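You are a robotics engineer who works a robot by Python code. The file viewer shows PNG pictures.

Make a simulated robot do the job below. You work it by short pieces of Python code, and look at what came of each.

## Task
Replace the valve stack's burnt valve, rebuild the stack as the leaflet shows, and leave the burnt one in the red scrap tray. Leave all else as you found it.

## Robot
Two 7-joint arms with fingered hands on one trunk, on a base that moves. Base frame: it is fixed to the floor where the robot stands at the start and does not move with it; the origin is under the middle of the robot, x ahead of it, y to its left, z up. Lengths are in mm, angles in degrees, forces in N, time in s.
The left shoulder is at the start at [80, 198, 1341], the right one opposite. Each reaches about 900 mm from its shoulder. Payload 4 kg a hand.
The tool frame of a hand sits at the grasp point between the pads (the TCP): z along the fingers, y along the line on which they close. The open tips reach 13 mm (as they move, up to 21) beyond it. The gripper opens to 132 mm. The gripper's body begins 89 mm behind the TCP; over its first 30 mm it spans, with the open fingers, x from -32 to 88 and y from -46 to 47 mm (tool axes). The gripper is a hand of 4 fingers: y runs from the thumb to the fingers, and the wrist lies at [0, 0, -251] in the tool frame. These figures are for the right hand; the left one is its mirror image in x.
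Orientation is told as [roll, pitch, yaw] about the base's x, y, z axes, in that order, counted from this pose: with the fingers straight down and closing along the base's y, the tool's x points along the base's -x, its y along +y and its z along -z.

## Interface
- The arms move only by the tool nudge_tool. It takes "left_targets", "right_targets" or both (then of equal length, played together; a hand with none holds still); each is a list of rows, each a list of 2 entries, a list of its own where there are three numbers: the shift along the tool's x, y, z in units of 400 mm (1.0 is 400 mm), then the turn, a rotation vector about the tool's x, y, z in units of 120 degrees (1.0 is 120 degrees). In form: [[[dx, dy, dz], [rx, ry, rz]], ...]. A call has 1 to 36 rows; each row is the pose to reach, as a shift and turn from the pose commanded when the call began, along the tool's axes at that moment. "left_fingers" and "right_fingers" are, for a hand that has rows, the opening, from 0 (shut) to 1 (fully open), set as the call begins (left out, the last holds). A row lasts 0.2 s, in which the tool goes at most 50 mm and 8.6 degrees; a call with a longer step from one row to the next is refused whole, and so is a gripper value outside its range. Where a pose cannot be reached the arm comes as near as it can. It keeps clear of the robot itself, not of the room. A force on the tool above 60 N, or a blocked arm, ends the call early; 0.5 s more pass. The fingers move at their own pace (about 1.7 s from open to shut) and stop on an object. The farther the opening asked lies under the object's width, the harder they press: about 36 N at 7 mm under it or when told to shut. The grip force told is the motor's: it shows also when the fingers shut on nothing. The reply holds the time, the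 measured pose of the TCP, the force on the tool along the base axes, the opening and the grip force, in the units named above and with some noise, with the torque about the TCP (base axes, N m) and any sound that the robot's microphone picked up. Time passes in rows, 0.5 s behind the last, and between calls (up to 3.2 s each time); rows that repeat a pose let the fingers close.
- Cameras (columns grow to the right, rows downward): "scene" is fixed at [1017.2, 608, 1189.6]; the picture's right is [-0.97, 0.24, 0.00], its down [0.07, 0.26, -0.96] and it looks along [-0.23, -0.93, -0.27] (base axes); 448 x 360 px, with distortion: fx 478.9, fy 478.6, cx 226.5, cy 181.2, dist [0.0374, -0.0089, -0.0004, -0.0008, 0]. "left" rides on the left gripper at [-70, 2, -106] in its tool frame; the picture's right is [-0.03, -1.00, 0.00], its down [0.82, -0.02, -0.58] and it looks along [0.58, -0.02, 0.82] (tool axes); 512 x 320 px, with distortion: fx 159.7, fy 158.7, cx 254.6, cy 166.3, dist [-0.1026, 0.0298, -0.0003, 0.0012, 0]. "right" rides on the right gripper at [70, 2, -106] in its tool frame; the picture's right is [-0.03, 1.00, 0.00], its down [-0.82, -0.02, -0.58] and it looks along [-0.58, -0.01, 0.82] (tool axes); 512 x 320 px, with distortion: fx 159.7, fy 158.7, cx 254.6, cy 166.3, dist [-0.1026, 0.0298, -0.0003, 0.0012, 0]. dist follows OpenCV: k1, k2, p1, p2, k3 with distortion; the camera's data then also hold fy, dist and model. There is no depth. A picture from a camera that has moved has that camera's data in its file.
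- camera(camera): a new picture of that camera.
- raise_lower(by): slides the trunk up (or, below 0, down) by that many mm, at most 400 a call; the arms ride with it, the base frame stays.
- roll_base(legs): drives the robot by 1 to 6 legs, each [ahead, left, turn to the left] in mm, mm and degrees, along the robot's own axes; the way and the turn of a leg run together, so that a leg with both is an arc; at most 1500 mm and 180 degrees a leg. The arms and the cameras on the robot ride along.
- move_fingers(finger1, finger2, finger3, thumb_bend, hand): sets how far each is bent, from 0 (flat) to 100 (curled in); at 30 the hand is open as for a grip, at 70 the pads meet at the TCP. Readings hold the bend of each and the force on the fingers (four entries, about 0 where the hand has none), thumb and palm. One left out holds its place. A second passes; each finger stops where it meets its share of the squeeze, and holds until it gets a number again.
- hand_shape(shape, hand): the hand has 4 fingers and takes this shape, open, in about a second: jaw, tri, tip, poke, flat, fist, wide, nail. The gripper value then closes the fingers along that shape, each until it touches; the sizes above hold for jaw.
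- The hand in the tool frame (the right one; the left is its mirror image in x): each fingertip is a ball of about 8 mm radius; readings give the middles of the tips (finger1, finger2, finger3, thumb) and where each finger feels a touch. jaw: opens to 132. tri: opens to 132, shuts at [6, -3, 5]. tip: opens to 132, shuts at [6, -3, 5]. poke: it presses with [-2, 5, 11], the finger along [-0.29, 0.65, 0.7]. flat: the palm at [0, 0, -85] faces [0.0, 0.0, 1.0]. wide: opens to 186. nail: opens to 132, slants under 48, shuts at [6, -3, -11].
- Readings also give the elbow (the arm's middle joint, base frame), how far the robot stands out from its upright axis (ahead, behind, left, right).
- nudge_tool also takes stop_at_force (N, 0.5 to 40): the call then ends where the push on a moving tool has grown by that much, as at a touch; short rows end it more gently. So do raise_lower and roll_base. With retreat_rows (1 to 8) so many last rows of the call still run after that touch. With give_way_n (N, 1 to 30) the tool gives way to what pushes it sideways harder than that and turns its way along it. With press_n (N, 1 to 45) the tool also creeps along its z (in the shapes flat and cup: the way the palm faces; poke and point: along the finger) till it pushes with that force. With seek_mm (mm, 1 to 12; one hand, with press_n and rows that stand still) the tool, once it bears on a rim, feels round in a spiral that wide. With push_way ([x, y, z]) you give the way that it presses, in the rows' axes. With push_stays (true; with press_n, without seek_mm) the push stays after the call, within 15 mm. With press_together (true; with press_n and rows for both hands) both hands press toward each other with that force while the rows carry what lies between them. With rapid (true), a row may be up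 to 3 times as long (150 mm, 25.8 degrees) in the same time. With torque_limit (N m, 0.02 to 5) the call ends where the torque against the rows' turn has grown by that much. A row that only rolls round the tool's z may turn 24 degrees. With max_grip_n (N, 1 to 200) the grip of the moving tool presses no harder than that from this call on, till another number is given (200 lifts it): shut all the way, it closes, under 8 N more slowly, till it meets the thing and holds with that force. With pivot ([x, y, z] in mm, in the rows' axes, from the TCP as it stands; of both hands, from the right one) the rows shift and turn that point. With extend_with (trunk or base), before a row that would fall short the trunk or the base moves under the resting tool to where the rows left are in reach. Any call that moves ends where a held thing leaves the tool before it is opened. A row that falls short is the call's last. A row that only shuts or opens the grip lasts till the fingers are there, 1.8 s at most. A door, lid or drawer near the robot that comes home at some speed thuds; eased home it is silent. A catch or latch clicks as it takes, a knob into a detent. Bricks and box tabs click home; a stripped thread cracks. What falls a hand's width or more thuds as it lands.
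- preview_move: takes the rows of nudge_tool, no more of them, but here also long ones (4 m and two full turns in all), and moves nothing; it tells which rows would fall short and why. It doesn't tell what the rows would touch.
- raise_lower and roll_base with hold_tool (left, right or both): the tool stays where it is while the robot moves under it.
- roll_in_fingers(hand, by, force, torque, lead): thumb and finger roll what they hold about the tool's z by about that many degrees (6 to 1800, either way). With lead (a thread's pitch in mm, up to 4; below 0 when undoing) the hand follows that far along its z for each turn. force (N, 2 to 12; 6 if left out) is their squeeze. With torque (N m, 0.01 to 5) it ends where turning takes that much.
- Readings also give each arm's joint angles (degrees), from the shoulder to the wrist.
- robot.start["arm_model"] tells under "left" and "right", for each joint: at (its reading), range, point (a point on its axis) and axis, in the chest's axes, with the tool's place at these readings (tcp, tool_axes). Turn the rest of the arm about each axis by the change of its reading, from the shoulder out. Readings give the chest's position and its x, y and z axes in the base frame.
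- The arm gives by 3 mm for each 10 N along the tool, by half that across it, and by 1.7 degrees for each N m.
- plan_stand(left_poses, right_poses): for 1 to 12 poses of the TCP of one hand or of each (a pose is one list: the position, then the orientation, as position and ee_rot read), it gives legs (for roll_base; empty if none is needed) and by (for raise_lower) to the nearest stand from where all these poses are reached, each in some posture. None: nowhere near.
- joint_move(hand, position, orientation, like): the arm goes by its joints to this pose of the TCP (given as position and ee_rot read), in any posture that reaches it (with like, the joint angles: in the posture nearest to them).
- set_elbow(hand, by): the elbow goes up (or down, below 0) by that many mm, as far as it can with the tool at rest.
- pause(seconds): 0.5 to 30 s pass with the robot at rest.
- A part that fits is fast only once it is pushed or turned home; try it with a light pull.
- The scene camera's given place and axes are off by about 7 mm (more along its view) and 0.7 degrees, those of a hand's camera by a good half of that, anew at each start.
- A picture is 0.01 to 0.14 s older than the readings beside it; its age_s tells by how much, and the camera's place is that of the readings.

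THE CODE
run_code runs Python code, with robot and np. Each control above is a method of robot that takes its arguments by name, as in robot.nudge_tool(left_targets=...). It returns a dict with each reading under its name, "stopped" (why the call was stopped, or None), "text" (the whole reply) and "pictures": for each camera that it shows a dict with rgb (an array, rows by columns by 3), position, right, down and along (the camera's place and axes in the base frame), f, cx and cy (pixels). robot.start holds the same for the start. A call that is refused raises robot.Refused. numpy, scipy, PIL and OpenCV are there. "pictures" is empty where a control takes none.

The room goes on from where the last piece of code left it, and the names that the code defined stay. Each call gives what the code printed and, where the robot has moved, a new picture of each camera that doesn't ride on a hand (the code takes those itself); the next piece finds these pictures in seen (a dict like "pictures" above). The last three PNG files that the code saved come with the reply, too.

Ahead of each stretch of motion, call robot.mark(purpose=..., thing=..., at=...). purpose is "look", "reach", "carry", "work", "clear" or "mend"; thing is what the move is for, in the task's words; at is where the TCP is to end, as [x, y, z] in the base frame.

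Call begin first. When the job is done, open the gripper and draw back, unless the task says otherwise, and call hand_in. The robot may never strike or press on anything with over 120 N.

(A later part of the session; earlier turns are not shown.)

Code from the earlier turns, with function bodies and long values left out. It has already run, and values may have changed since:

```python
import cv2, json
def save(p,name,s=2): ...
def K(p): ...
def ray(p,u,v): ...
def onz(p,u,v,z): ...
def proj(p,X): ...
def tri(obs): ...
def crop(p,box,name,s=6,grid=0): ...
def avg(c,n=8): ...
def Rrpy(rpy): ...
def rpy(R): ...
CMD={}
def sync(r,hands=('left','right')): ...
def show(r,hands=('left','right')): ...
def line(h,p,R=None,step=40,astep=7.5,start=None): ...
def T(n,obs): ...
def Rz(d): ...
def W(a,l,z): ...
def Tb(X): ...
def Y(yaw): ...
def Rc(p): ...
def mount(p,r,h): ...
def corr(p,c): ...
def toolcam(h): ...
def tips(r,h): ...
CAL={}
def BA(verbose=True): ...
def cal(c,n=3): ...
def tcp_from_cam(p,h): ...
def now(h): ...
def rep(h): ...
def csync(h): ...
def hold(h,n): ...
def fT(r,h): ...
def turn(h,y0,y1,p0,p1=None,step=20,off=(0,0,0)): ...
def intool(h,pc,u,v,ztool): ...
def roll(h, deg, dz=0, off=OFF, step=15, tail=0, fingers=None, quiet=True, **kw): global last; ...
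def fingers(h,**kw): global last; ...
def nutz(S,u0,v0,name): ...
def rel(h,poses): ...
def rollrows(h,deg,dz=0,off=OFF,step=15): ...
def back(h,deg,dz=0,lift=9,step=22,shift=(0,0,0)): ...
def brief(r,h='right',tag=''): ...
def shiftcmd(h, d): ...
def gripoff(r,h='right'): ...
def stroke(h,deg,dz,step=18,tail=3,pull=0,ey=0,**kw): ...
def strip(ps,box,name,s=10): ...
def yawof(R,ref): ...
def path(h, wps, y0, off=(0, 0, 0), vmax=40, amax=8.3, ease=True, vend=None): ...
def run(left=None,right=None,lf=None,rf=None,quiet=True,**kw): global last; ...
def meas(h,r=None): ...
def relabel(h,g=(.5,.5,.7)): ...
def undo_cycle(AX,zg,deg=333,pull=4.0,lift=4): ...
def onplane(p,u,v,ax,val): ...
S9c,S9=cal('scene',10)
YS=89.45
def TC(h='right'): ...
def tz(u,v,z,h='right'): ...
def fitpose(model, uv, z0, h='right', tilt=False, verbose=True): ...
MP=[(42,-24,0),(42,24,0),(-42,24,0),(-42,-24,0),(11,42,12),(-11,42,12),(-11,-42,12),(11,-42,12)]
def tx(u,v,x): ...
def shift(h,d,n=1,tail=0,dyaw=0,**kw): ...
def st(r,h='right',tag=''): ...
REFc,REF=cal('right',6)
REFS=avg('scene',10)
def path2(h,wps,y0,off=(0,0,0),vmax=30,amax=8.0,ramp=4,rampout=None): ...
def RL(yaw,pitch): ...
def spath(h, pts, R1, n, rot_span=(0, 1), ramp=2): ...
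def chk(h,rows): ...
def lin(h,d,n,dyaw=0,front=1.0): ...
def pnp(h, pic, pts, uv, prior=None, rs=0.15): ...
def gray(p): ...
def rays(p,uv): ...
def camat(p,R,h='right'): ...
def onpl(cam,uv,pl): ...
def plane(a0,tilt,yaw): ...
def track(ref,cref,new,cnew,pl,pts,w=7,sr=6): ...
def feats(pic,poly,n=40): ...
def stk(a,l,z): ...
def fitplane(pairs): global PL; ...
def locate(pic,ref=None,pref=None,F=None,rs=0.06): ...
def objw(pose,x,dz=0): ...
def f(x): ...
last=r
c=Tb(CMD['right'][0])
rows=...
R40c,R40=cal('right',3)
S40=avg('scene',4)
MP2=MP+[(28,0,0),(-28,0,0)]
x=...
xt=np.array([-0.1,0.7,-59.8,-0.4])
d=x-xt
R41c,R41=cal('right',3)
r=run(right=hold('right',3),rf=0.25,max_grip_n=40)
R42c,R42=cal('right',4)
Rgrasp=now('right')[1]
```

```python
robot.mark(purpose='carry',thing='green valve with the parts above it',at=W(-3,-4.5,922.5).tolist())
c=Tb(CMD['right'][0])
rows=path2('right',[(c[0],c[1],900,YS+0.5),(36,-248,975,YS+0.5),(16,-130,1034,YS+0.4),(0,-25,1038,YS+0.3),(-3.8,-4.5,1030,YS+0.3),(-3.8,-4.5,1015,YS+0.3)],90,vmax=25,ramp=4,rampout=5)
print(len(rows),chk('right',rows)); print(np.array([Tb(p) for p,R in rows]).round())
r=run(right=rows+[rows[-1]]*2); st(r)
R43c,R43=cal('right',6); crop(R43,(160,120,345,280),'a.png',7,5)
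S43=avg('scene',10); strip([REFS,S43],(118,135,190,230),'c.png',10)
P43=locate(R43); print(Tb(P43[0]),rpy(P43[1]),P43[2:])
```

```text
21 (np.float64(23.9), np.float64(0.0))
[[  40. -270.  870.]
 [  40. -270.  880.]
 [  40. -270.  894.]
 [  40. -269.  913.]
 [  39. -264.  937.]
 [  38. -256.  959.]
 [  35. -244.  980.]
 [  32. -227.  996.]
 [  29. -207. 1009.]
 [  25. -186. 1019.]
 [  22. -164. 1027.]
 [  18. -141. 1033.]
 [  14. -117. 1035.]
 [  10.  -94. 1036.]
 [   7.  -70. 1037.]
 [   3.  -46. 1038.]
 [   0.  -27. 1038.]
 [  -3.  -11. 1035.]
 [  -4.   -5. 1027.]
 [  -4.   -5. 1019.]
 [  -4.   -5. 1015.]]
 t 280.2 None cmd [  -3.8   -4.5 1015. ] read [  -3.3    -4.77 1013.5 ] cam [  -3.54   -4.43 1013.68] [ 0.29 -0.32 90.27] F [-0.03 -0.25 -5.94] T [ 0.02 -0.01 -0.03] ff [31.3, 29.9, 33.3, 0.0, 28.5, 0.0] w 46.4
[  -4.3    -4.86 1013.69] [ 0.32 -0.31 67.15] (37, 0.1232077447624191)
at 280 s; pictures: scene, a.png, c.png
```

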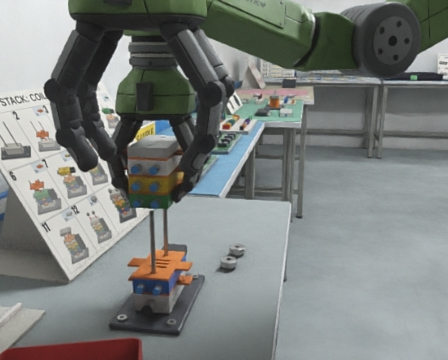

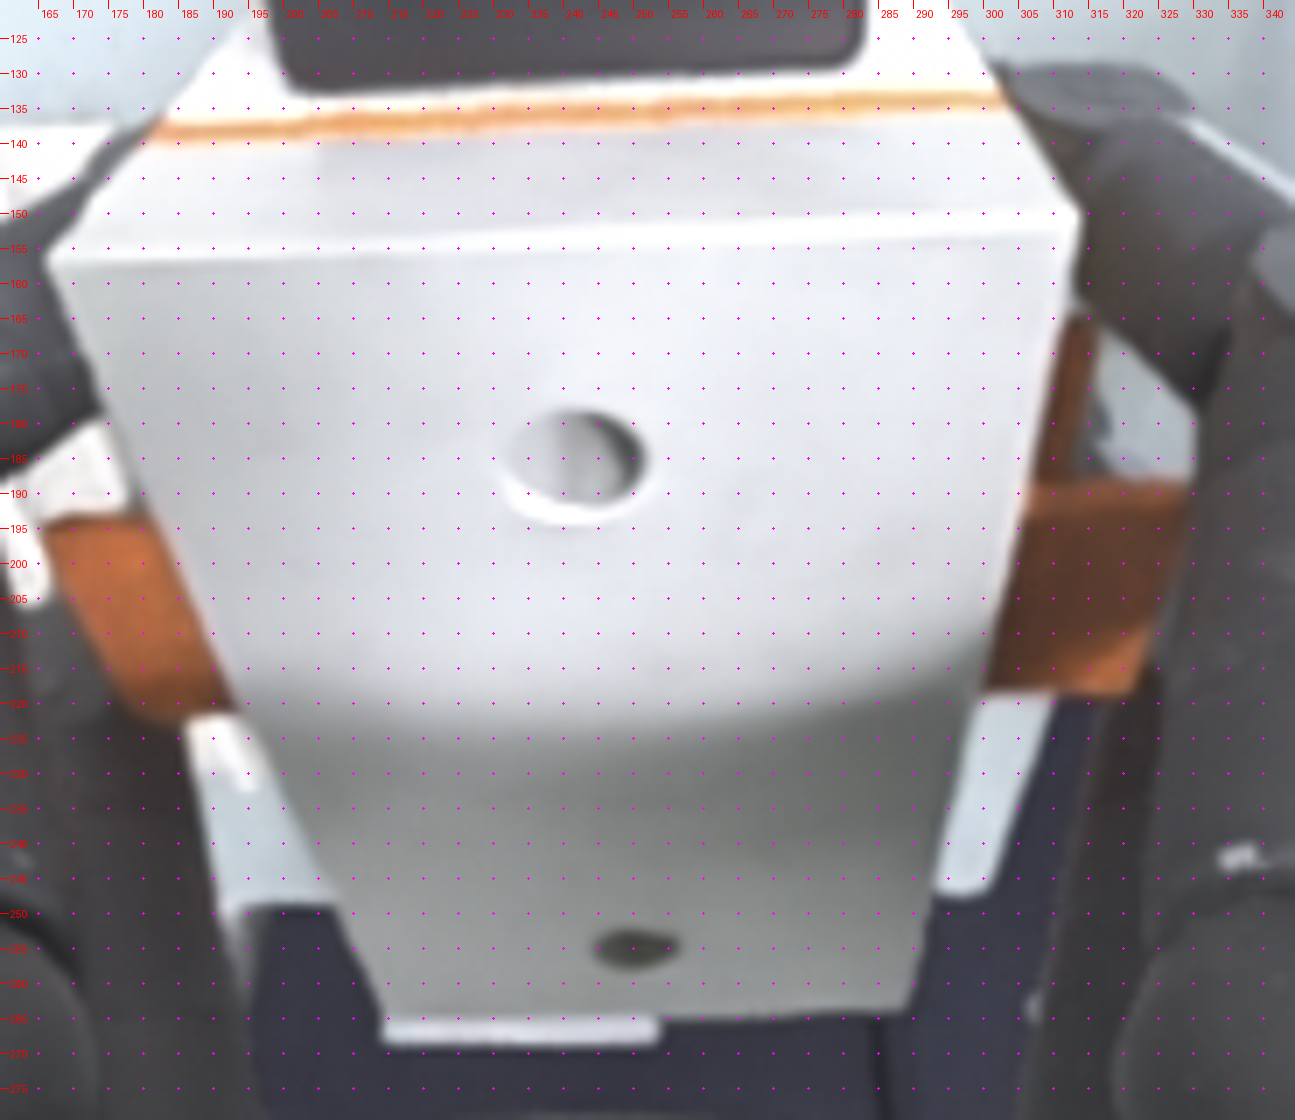

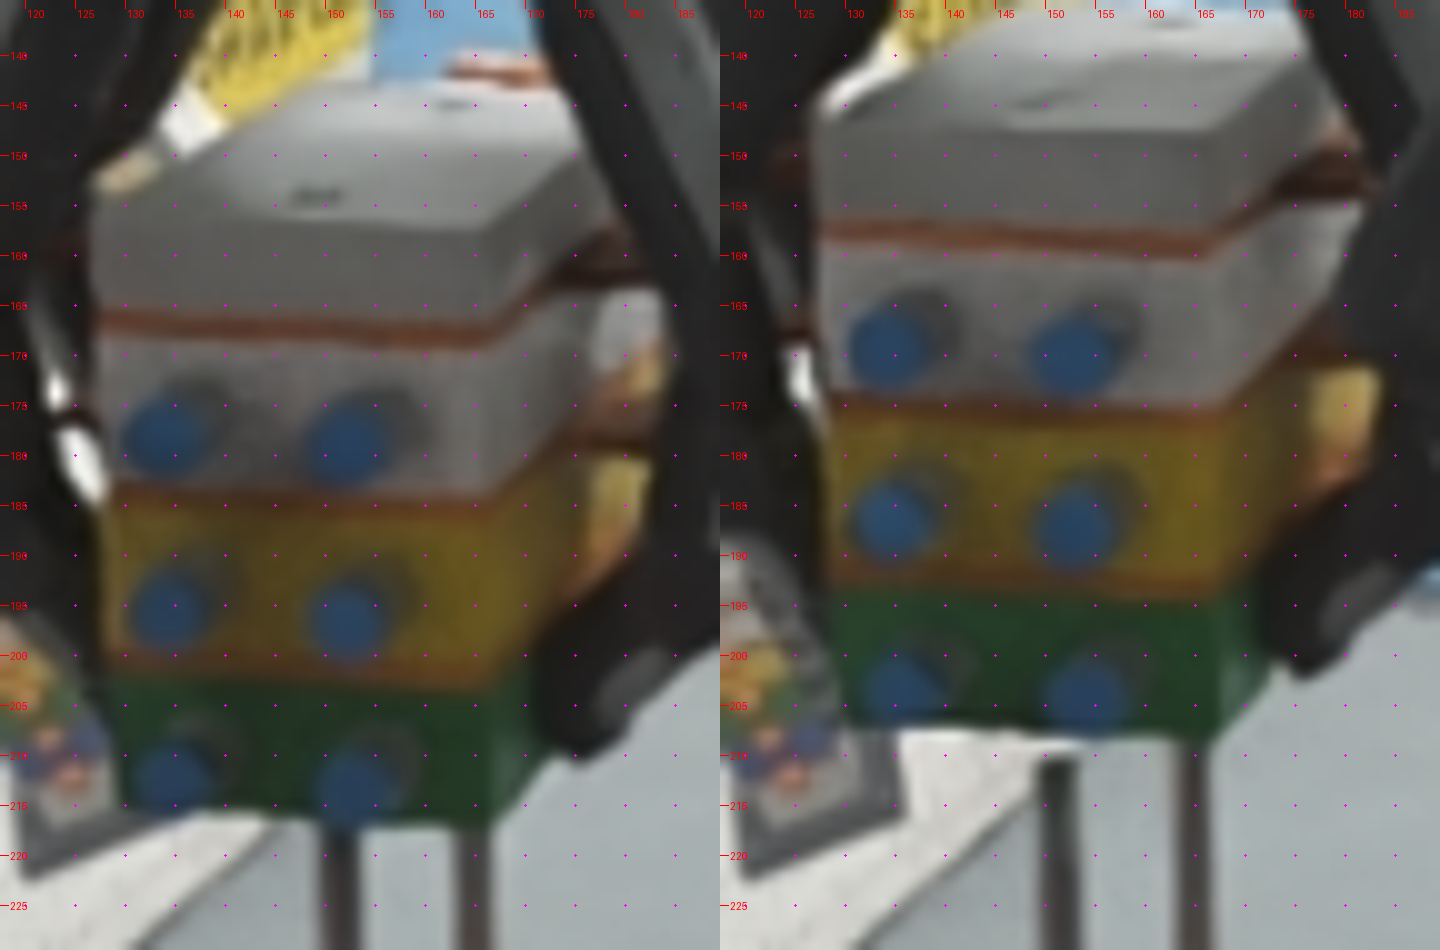

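```python
xp2=fitpose(MP[:4]+[(28,0,0),(-28,0,0)],[(166,156.5),(314.3,151.5),(289.3,263.7),(214.7,265.5),(241.8,185.3),(250,255.2)],-60)
print('plate',objw(P43,xp2,0),'\ngreen',objw(P43,xp2,75))
def ports(S,v0s):
    im=S['rgb'].astype(float); b=im[...,2]-0.5*(im[...,0]+im[...,1]); out=[]
    for v0 in v0s:
        row=[]
        for u0 in (134.5,153):
            ys,xs_=np.mgrid[int(v0)-6:int(v0)+7,int(u0)-6:int(u0)+8]; w=np.clip(b[ys,xs_]-18,0,None)
            row.append(((w*xs_).sum()/w.sum(),(w*ys).sum()/w.sum()))
        out.append(np.mean(row,0))
    return np.array(out)
def portsT(S,v0s):
    Sc=corr(S,CAL['scene']); q=ports(S,v0s); return np.array([onplane(Sc,u,v,1,52) for u,v in q])
print('orig',portsT(S9,[243,259,275])); print('REF',portsT(REFS,[178,196,213])); print('now',portsT(S43,[169,187,204]))
```

```text
pose [ -0.57  -0.64 -60.62  -0.44] res [ 0.1 -0.3 -0.3 -0.5 -0.5  0.4  0.2 -0.3  0.2  0.7  0.3  0.2]
plate (array([  -3.33,   -4.62, 1074.31]), array([  -3.04,  -32.62, 1074.16]), array([  -3.61,   23.38, 1074.47])) 
green (array([ -3.75,  -4.21, 999.31]), array([ -3.46, -32.21, 999.16]), array([ -4.03,  23.78, 999.47]))
orig [[ -1.64  52.   960.23]
 [ -1.4   52.   938.91]
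 [ -0.95  52.   917.68]]
REF [[  -2.82   52.   1040.67]
 [  -2.04   52.   1019.2 ]
 [  -1.65   52.    998.24]]
now [[  -3.77   52.   1051.24]
 [  -3.28   52.   1030.59]
 [  -3.49   52.   1009.59]]
at 280 s; pictures: none, as the robot has not moved
```

```python
def platepx(pic):
    g=gray(pic); g0=gray(R43); out=[]
    for (u,v,w) in [(242,185,14),(250,255,10),(250,135,10)]:
        s=cv2.matchTemplate(g[v-w-12:v+w+13,u-w-12:u+w+13],g0[v-w:v+w+1,u-w:u+w+1],cv2.TM_CCOEFF_NORMED); j,i=np.unravel_index(s.argmax(),s.shape); out.append((int(i-12),int(j-12),round(float(s.max()),2)))
    return out
rows=lin('right',(1.1,0.4,-14),7,front=4,dyaw=-0.8); rows+=[rows[-1]]*2
r=run(right=rows,stop_at_force=4); st(r)
R44c,R44=cal('right',3); P44=locate(R44); print(platepx(R44),objw(P44,xp2,75),rpy(P44[1]))
S44=avg('scene',6); print(portsT(S44,[180,198,215])); strip([REFS,S44],(118,135,190,230),'c.png',9)
```

```text
t 282.1 stopped in row 7 (right hand): the force on the tool changed by as much as was asked; the commanded pose now lies on the row's line, as far along as the tool got cmd [  -2.7   -4.1 1005.4] read [  -2.92   -2.33 1006.3 ] cam [  -1.78   -4.44 1004.41] [ 0.01 -0.09 89.46] F [-2.51  0.78 -6.5 ] T [ 0.09  0.04 -0.06] ff [32.0, 30.3, 33.7, 0.0, 27.6, 0.0] w 45.9
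[(0, 0, 0.98), (0, 0, 0.9), (0, 0, 1.0)] (array([ -2.81,  -4.22, 991.24]), array([ -2.93, -32.22, 991.19]), array([ -2.69,  23.78, 991.3 ])) [ 0.04 -0.11 66.32]
[[  -2.3    52.   1043.11]
 [  -1.32   52.   1021.89]
 [  -1.81   52.   1000.91]]
at 282 s; pictures: scene, c.png
```

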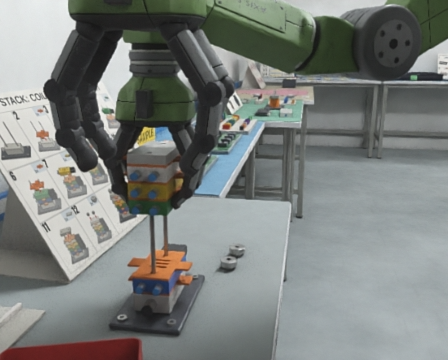

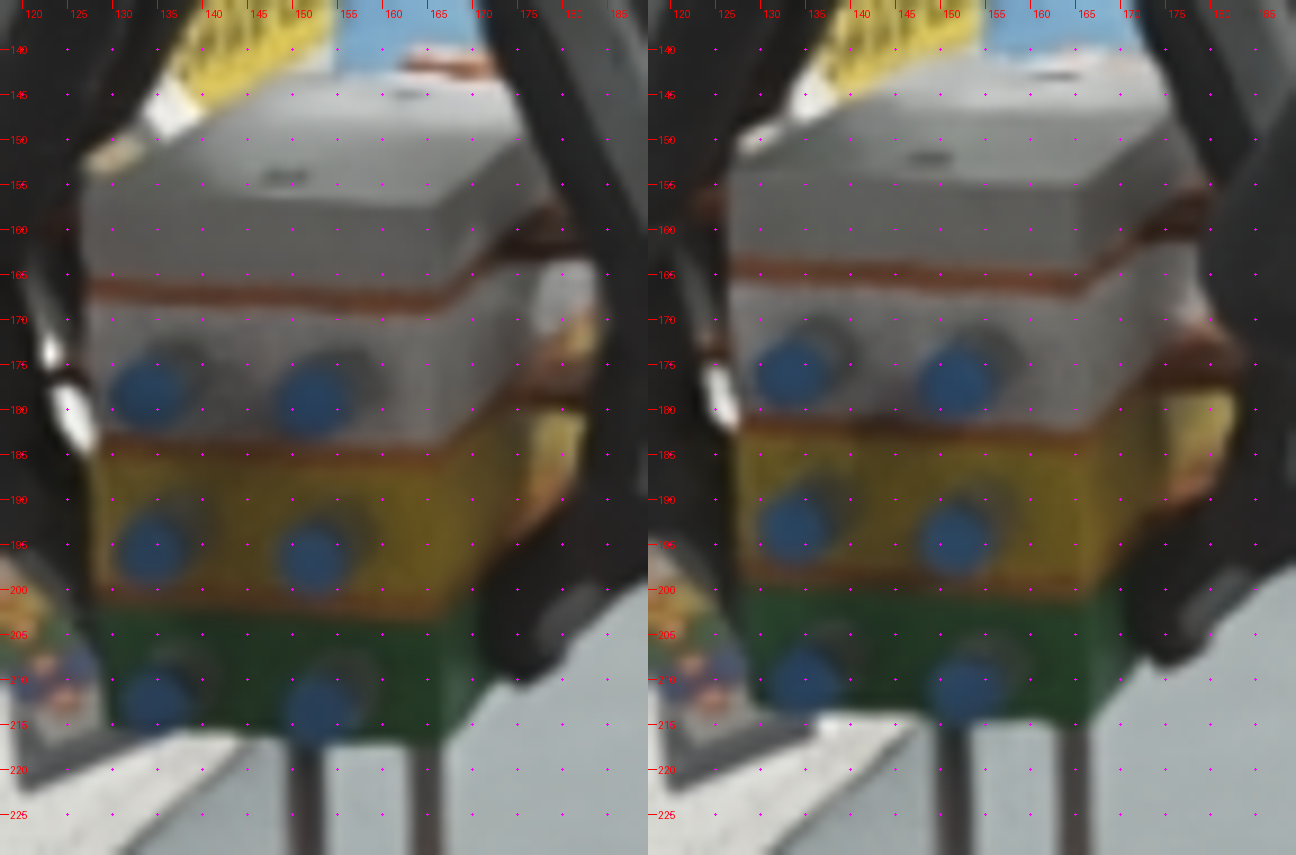

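```python
S=avg('scene',6); Rc,R=cal('right',4)
crop(S,(110,130,230,340),'s.png',5,10); save(R,'r.png',2)
print(platepx(R)); L=locate(R); print(L[2:], objw(L,xp2,75))
print(rep('right'), Tb(CMD['right'][0]))
print(last['text'])
```

```text
[(0, 0, 0.98), (0, 0, 0.91), (0, 0, 1.0)]
Traceback (most recent call last):
  File "code101", line 4, in <module>
    print(platepx(R)); L=locate(R); print(L[2:], objw(L,xp2,75))
                         ~~~~~~^^^
  File "code74", line 57, in locate
    p0,R0_=tcp_from_cam(pic,'right'); dR=pref[1]@tcp_from_cam(ref,'right')[1].T; R0_=dR@R0_; x=np.zeros(6)
           ~~~~~~~~~~~~^^^^^^^^^^^^^
  File "code14", line 6, in tcp_from_cam
    R=Rc(p)@MNT[h][1].T; U,_,Vt=np.linalg.svd(R); R=U@Vt
      ~~^^^
TypeError: 'dict' object is not callable
at 282 s; pictures: s.png, r.png
```

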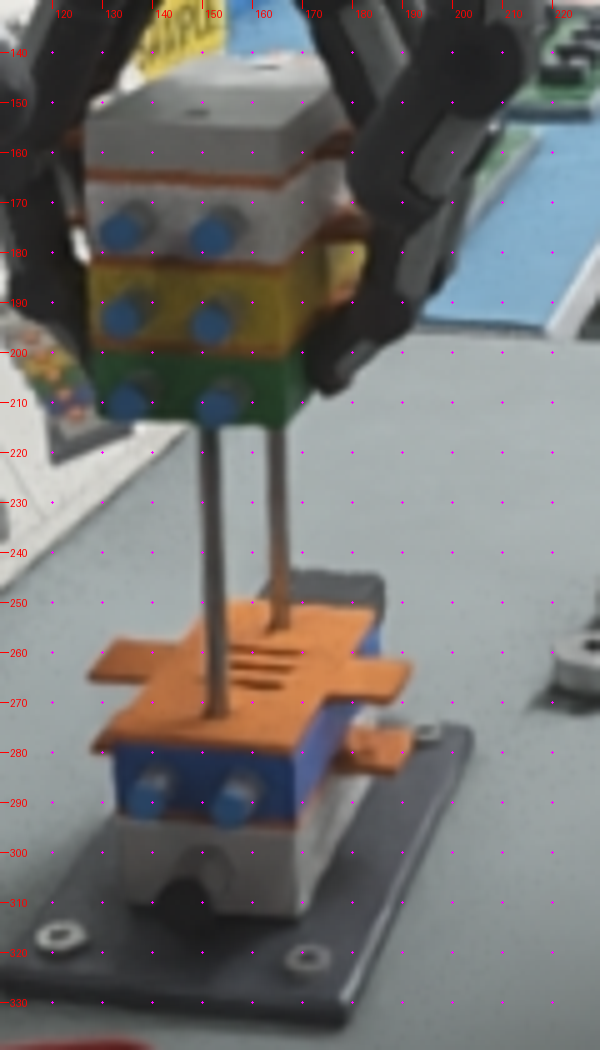

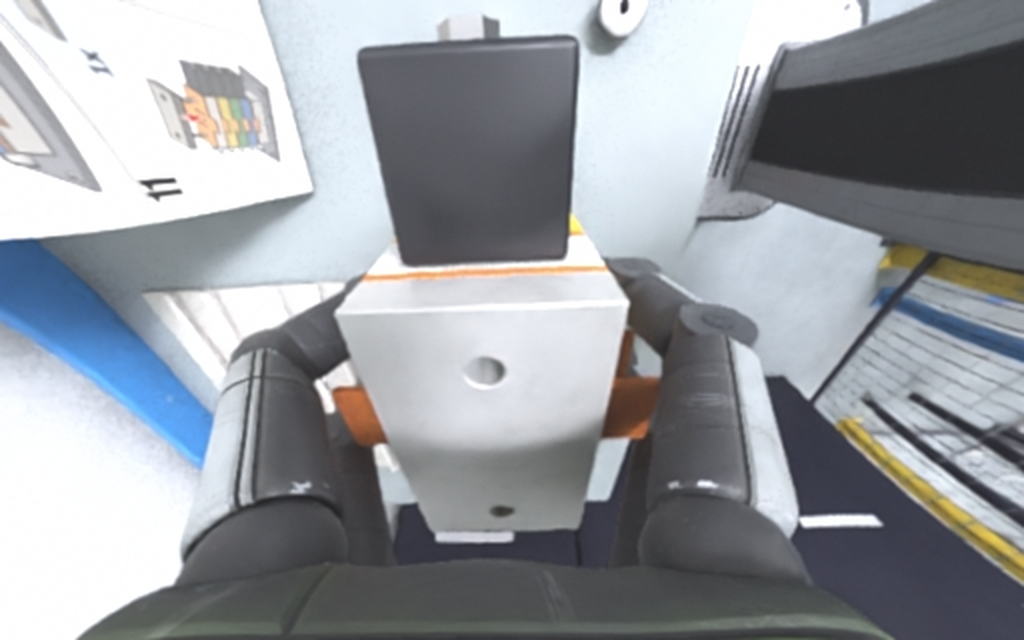

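```python
import linecache
def Rc(p): return np.stack([p['right'],p['down'],p['along']],1)
R50=R; S50=S
L=locate(R50); print(L[2:], objw(L,xp2,75))
print(rep('right'), Tb(CMD['right'][0]))
print(last['text'])
```

```text
(37, 0.10569743378410335) (array([ -2.84,  -4.22, 991.26]), array([ -2.96, -32.22, 991.21]), array([ -2.71,  23.78, 991.32]))
(array([  -1.78,   -4.44, 1004.41]), array([ 0.01, -0.09, 89.46])) [  -2.7   -4.1 1005.4]
t: 282.1
left_position: [984.3, 234.5, 1109.6]
left_ee_rot: [0.0, -0.3, -113.2]
left_contact_force: [-0.3, -0.3, 0.0]
left_ft_torque: [0.0, -0.01, -0.03]
left_width: 62.6
left_finger_force: 0.0
left_shape: jaw
left_bend: [51.0, 51.0, 51.0, 51.0]
left_finger forces: [0.0, 0.0, 0.1, 0.1, 0.0, 0.1]
left_fingertips: [[-18.6, 39.3, 4.5], [17.9, 40.8, 4.9], [18.2, -38.8, 5.8], [-18.9, -38.9, 4.8]]
left_joint angles: [9.5, -25.8, 96.6, 46.1, 70.0, -159.1, 61.3]
left_elbow: [698.0, 310.0, 1255.8]
right_position: [953.9, 12.6, 1006.3]
right_ee_rot: [-0.2, -0.2, 66.4]
right_contact_force: [-2.0, 1.7, -6.5]
right_ft_torque: [0.1, 0.0, -0.06]
right_width: 45.9
right_finger_force: 35.6
right_shape: tip
right_bend: [60.0, 59.0, 57.0, 54.0]
right_finger forces: [32.0, 30.3, 33.7, 0.0, 27.6, 0.0]
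right_fingertips: [[18.2, 26.0, 4.3], [-17.9, 27.1, 4.0], [-18.1, -30.5, 3.7], [19.3, -30.8, 4.0]]
right_touch: [[17.8, 22.3, 2.6], [-18.0, 23.2, 4.0], [-18.2, -26.0, 3.9], [19.6, -26.7, 3.6]]
right_joint angles: [-28.5, 17.5, 33.8, 57.8, 126.3, 139.8, -25.7]
right_elbow: [650.6, -10.8, 1195.1]
right joints allow a turn about the tool's z of: [200.0, -160.0]
trunk travel left (down, up): [-839.0, 1.0]
robot x, y, heading: [457.1, 183.4, -24.2]
stands out: [596.0, 275.0, 320.0, 288.0]
chest position: [457.0, 184.9, 1428.5]
chest axes: [[0.9131, -0.4077, -0.0026], [0.4077, 0.9131, -0.001], [0.0028, -0.0001, 1.0]]
stopped in row 7 (right hand): the force on the tool changed by as much as was asked; the commanded pose now lies on the row's line, as far along as the tool got
at 282 s; pictures: none, as the robot has not moved
```

```python
robot.mark(purpose='carry',thing='upper valves and end plate, back onto the rods',at=W(-3,-4,923).tolist())
r=run(right=lin('right',(-0.3,0.3,-23.5),8,front=4),stop_at_force=5)
print(r['stopped'],fT(r,'right'),r['right_ft_torque'],Tb(CMD['right'][0]))
Rq,R51=cal('right',3); print(platepx(R51)); L=locate(R51); print(L[2:], objw(L,xp2,75))
S51=avg('scene',4); crop(S51,(110,130,230,340),'s.png',5,10); save(R51,'r.png',2)
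```

```text
stopped in row 7 (right hand): the force on the tool changed by as much as was asked; the commanded pose now lies on the row's line, as far along as the tool got [-1.46 -0.4  -5.1 ] [0.02, 0.01, -0.06] [ -3.    -3.8  994.53]
[(0, 0, 0.97), (0, -1, 0.8), (-11, 1, 1.0)]
(37, 0.10390811548174718) (array([ -2.44,  -2.97, 979.11]), array([ -2.64, -30.97, 979.02]), array([ -2.23,  25.03, 979.19]))
at 284 s; pictures: scene, s.png, r.png
```

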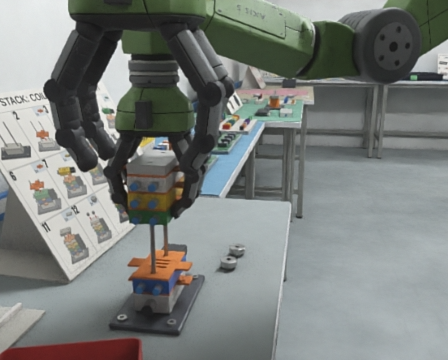

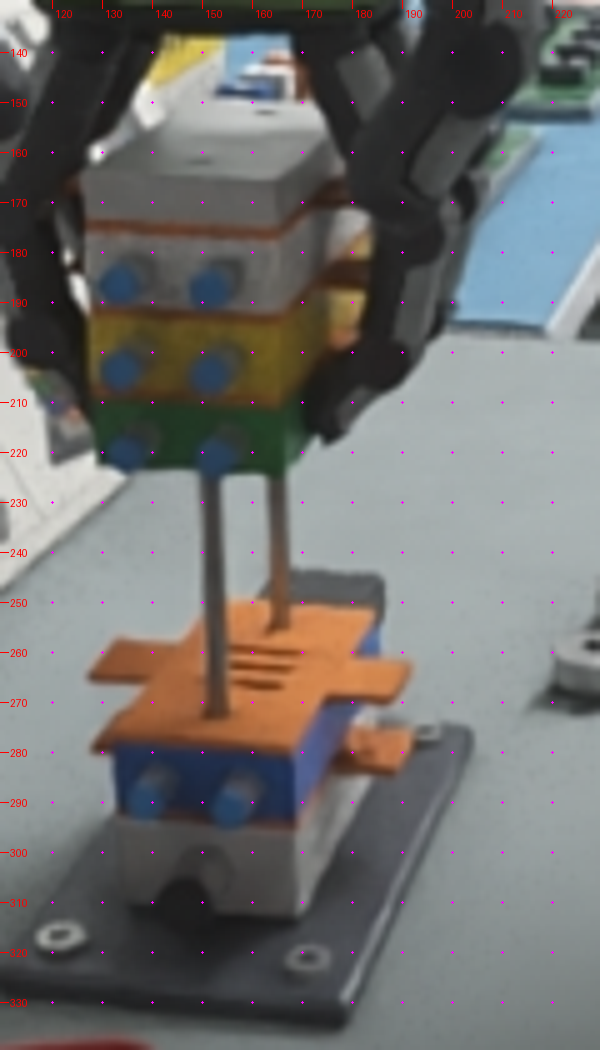

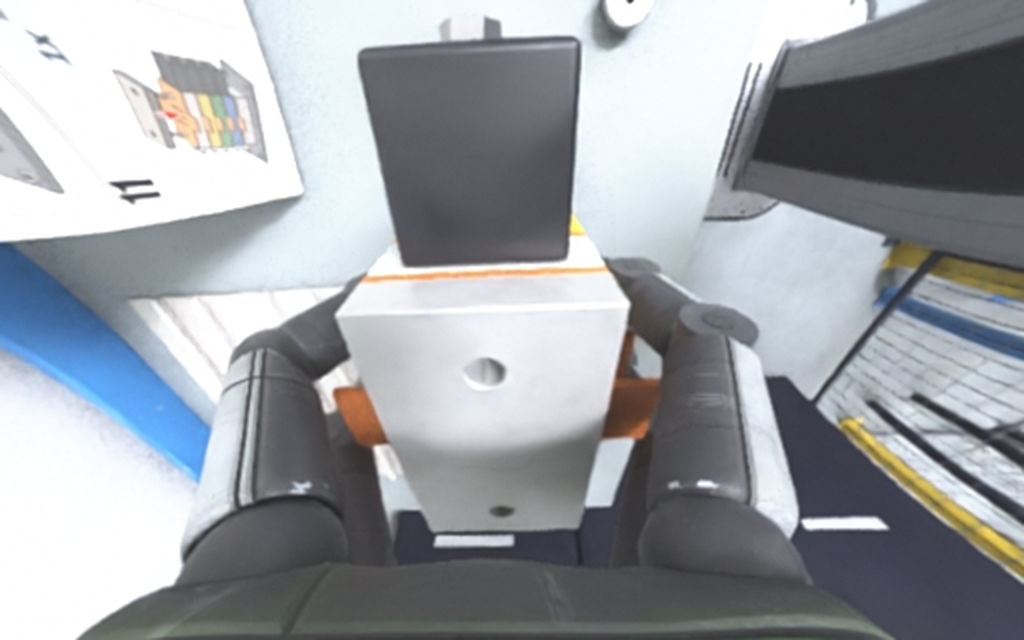

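```python
r=run(right=lin('right',(-0.4,-0.7,-13),5,front=3),stop_at_force=8)
print(r['stopped'],fT(r,'right'),r['right_ft_torque'],Tb(CMD['right'][0]))
Rq,R51=cal('right',3); print(platepx(R51)); L=locate(R51); print(L[2:], objw(L,xp2,75))
S51=avg('scene',4); crop(S51,(110,130,230,340),'s.png',5,10); save(R51,'r.png',2)
```

```text
stopped in row 4 (right hand): the force on the tool changed by as much as was asked; the commanded pose now lies on the row's line, as far along as the tool got [ 0.57  1.22 -4.1 ] [0.04, -0.04, 0.02] [ -3.04  -3.86 994.14]
[(0, 1, 0.97), (0, -1, 0.79), (-2, 1, 1.0)]
(37, 0.07883064248299114) (array([ -2.71,  -3.9 , 978.33]), array([ -2.9 , -31.89, 978.38]), array([ -2.51,  24.1 , 978.28]))
at 285 s; pictures: scene, s.png, r.png
```

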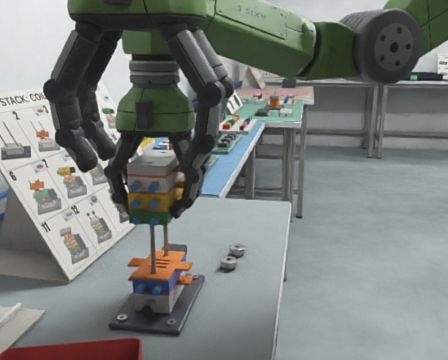

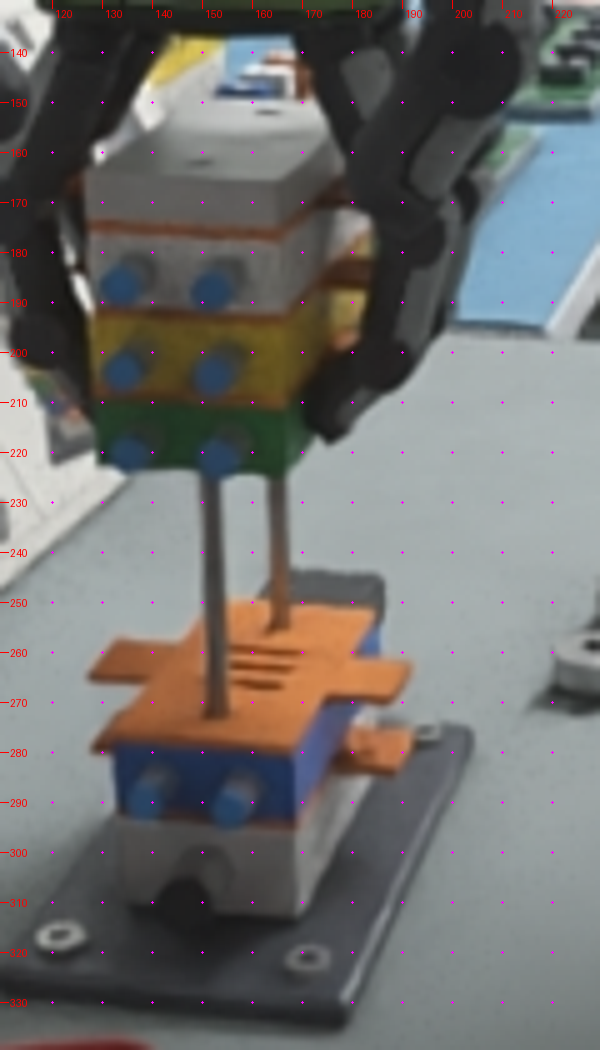

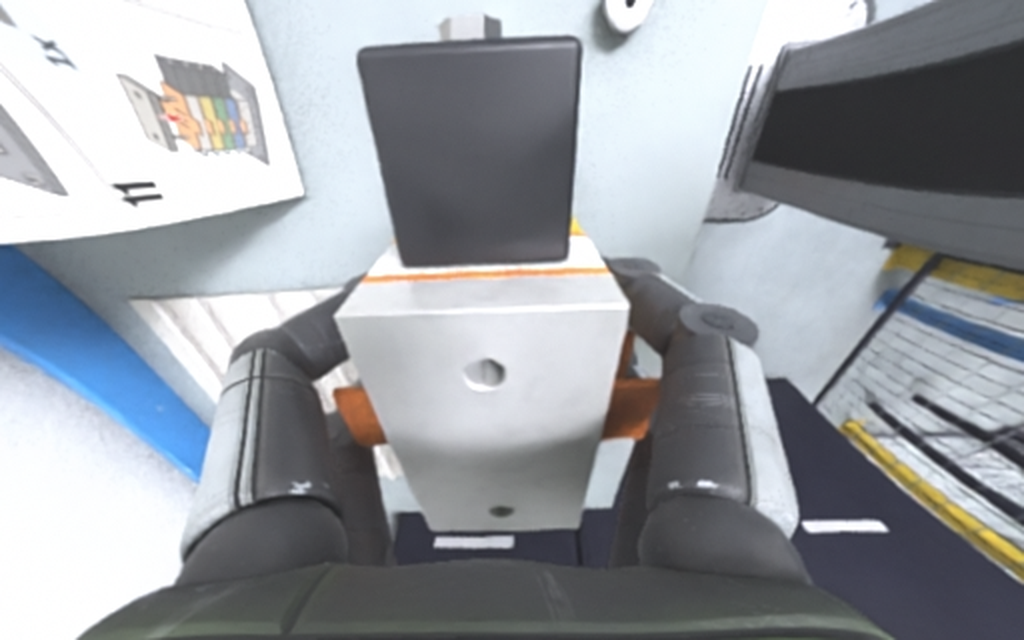

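```python
print(last['text'][last['text'].find('right_position'):])
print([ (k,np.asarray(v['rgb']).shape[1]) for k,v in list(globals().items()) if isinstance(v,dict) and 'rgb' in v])
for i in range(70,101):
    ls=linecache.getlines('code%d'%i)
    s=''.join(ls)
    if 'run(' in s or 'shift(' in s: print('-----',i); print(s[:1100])
```

```text
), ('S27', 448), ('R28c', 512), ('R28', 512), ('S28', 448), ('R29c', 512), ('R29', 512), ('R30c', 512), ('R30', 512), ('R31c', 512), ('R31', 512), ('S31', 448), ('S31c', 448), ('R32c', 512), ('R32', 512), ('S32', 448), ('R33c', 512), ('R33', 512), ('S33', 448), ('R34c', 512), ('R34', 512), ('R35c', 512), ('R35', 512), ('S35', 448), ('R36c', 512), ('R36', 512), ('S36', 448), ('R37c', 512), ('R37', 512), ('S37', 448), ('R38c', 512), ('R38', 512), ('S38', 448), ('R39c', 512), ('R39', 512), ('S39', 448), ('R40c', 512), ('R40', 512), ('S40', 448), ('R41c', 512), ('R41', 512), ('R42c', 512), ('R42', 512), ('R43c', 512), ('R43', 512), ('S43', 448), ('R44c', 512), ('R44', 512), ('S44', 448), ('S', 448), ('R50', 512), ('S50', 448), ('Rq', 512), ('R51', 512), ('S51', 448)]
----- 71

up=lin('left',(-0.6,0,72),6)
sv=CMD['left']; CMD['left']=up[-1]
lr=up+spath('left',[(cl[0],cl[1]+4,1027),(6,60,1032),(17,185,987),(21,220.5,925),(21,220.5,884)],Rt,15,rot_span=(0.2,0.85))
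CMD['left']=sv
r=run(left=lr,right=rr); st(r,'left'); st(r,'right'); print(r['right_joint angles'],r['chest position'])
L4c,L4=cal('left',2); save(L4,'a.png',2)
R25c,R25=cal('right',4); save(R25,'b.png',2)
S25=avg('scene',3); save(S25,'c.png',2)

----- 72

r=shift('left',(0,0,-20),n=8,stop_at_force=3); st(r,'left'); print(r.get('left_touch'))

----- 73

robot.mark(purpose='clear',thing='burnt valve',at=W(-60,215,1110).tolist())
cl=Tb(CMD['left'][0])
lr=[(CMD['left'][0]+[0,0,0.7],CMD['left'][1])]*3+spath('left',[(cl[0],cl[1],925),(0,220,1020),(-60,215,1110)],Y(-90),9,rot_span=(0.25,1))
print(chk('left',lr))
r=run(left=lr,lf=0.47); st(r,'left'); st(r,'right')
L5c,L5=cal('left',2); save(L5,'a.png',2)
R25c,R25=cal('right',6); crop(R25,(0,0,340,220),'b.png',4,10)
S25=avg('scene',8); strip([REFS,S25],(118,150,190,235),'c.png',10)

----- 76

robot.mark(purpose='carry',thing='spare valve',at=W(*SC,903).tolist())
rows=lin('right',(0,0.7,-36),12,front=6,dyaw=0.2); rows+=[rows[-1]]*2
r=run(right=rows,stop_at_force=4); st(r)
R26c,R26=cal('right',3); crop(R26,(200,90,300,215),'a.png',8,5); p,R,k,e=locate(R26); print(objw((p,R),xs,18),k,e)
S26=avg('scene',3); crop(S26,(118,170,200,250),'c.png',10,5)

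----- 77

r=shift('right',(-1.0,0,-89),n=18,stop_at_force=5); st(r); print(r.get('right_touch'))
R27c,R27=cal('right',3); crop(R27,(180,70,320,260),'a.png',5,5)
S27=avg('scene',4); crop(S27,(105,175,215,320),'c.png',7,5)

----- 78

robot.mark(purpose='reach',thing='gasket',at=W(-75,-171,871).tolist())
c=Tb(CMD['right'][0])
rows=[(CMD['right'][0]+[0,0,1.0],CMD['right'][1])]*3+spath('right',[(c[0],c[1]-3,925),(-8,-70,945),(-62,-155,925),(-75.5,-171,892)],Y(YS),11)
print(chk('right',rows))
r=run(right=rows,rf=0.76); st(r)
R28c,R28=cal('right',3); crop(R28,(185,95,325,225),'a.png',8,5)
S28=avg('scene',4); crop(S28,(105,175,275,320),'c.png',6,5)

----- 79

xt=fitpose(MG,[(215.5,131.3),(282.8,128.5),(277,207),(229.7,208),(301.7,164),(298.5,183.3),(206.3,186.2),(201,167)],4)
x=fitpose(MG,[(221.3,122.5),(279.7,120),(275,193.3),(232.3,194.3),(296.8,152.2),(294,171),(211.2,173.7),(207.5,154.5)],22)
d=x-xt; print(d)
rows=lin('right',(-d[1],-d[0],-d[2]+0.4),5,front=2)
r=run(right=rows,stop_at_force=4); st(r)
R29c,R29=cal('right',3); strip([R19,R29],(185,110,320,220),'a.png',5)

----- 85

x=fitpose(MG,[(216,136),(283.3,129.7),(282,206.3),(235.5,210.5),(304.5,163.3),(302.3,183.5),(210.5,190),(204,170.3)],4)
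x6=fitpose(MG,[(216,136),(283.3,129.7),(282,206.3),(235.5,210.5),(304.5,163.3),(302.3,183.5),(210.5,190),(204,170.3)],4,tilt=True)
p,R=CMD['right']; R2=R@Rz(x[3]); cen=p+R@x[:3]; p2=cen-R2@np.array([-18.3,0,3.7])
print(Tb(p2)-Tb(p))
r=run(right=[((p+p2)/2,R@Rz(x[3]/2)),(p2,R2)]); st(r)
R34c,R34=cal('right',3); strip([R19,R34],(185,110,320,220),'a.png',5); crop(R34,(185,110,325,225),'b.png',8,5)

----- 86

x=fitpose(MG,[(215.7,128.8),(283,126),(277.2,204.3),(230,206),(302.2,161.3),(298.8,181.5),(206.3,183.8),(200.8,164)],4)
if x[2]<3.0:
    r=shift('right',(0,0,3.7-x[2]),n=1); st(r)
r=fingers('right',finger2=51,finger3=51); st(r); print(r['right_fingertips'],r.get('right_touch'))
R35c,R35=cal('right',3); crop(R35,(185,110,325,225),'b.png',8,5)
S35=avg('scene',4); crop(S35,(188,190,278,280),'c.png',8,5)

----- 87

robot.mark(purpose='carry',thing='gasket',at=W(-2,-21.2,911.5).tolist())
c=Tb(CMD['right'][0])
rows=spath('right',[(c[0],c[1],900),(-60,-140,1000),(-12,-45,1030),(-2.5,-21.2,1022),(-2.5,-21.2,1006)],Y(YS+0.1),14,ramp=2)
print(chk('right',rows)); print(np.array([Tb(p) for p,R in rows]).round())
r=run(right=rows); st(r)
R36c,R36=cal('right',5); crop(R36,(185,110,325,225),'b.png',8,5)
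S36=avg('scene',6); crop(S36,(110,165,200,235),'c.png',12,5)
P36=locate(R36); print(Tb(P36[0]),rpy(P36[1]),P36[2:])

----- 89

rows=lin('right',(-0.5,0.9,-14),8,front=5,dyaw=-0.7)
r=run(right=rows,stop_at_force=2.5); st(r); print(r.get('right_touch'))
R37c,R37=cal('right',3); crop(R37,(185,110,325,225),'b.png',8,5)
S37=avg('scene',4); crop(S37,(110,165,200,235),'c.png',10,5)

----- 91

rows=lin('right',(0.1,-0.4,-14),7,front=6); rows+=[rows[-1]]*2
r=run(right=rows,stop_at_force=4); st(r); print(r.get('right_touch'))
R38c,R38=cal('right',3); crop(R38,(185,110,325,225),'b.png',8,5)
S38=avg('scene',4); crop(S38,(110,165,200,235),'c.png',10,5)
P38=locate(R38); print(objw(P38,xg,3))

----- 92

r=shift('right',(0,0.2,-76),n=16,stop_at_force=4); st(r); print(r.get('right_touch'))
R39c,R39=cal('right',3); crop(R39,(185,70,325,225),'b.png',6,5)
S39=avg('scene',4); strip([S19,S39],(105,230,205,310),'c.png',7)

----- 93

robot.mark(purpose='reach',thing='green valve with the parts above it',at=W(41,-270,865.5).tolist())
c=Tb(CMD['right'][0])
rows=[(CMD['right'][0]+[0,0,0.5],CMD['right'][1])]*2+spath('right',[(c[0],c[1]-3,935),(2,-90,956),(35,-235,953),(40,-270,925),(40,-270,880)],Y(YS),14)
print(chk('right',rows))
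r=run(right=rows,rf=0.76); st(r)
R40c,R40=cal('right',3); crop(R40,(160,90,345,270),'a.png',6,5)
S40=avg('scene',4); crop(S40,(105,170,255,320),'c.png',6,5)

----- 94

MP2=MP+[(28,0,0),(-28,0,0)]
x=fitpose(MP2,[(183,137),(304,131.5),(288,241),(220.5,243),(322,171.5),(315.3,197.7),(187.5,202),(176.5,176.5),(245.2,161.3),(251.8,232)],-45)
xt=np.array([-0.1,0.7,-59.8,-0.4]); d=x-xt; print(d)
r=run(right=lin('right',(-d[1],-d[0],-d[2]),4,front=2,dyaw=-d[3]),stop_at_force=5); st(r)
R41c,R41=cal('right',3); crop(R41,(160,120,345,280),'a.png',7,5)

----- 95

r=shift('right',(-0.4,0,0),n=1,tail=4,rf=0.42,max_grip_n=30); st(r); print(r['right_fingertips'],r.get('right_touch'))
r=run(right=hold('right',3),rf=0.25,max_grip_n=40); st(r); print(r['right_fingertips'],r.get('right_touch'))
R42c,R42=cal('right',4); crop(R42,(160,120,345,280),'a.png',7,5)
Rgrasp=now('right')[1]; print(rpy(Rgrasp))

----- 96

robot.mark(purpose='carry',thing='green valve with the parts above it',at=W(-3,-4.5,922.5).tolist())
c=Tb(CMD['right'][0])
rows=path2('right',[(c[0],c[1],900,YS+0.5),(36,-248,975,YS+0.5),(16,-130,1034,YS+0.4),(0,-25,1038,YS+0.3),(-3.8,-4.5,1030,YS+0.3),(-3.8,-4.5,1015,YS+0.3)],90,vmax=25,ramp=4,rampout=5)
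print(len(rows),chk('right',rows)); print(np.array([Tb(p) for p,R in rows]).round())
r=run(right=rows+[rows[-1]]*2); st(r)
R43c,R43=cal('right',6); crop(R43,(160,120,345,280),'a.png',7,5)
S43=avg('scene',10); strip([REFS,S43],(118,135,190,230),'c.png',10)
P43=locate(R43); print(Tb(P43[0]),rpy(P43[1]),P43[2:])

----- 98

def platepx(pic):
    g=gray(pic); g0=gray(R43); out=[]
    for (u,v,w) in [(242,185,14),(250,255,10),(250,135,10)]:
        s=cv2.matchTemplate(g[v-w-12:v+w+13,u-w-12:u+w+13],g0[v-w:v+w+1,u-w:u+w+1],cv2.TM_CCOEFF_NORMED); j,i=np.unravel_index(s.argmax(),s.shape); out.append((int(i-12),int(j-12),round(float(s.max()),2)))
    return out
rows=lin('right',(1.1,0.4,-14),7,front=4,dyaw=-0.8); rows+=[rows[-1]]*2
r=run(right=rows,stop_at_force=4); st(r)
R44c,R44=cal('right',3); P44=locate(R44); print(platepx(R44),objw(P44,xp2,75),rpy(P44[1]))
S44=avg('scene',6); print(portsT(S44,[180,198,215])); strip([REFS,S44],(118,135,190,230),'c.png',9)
at 285 s; pictures: none, as the robot has not moved
```

```python
print(last['text'][last['text'].find('right_position'):])
strip([S40,S43,S51],(115,150,200,290),'c.png',6)
Sc=corr(S40,CAL['scene'])
for z in (975,980,985,991.7,997): print(z, proj(Sc,np.array([W(-1.7,24.2,z),W(-2.3,-31.8,z)])))
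```

```text
right_position: [954.3, 11.4, 994.1]
right_ee_rot: [-0.1, 0.0, 66.3]
right_contact_force: [1.0, 0.9, -4.1]
right_ft_torque: [0.04, -0.04, 0.02]
right_width: 46.3
right_finger_force: 36.3
right_shape: tip
right_bend: [60.0, 59.0, 57.0, 54.0]
right_finger forces: [33.2, 30.2, 34.0, 0.0, 30.1, 0.1]
right_fingertips: [[18.4, 26.5, 2.8], [-17.9, 27.1, 4.0], [-18.1, -30.5, 3.7], [19.3, -30.8, 4.0]]
right_touch: [[18.3, 21.8, 2.2], [-18.2, 22.4, 3.7], [-17.6, -26.0, 4.3], [19.2, -26.4, 2.1]]
right_joint angles: [-28.7, 18.0, 31.7, 58.1, 128.0, 137.1, -23.6]
right_elbow: [646.9, -10.9, 1189.2]
right joints allow a turn about the tool's z of: [200.0, -160.0]
trunk travel left (down, up): [-839.0, 1.0]
robot x, y, heading: [457.2, 183.3, -24.2]
stands out: [596.0, 275.0, 320.0, 288.0]
chest position: [457.4, 184.7, 1428.4]
chest axes: [[0.9131, -0.4077, -0.0029], [0.4077, 0.9131, -0.001], [0.003, -0.0003, 1.0]]
stopped in row 4 (right hand): the force on the tool changed by as much as was asked; the commanded pose now lies on the row's line, as far along as the tool got
975 [[151.86 223.39]
 [164.76 209.04]]
980 [[151.69 219.63]
 [164.63 205.57]]
985 [[151.53 215.86]
 [164.51 202.07]]
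991.7 [[151.3  210.77]
 [164.33 197.37]]
997 [[151.13 206.73]
 [164.2  193.63]]
at 285 s; pictures: c.png
```

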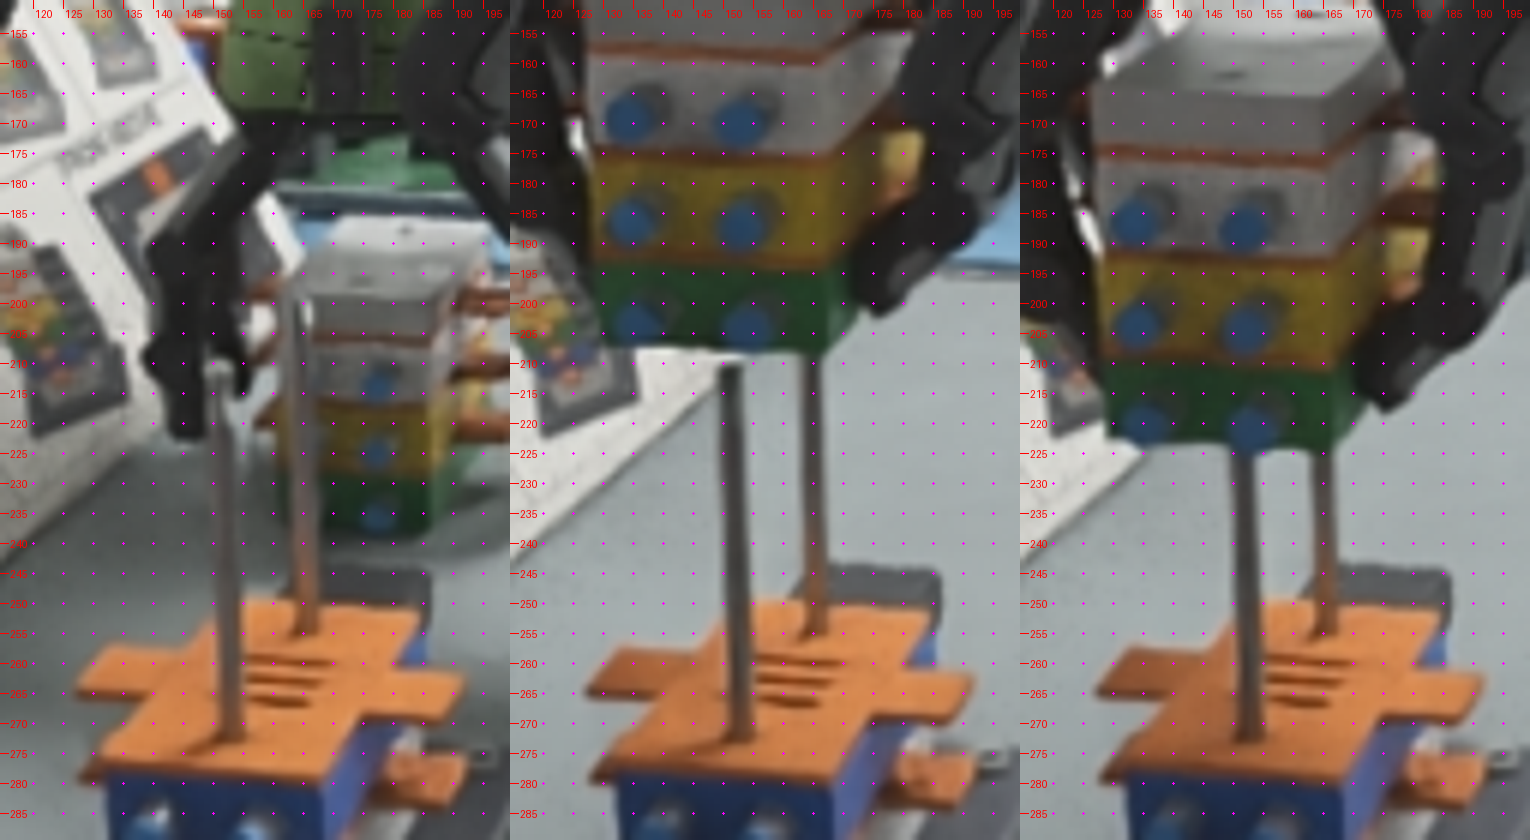

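```python
S51=avg('scene',12)
print('now',portsT(S51,[187,204,221]))
print('S50',portsT(S50,[176,193,211]))
s=''.join(linecache.getlines('code97')); print(s)
PR=locate(REF); print('REF',Tb(PR[0]),rpy(PR[1]))
print('now',Tb(L[0]),rpy(L[1]),xp2)
strip([REFS,S51],(118,145,195,235),'c.png',10)
```

```text
now [[  -1.87   52.   1030.38]
 [  -1.36   52.   1009.29]
 [  -1.64   52.    988.33]]
S50 [[  -2.3    52.   1043.17]
 [  -1.34   52.   1022.03]
 [  -1.81   52.   1001.18]]

xp2=fitpose(MP[:4]+[(28,0,0),(-28,0,0)],[(166,156.5),(314.3,151.5),(289.3,263.7),(214.7,265.5),(241.8,185.3),(250,255.2)],-60)
print('plate',objw(P43,xp2,0),'\ngreen',objw(P43,xp2,75))
REF [  -2.71   -3.97 1003.86] [ 0.36 -0.19 66.64]
now [ -3.37  -4.43 992.71] [-0.06  0.1  66.16] [ -0.57  -0.64 -60.62  -0.44]
at 285 s; pictures: c.png
```

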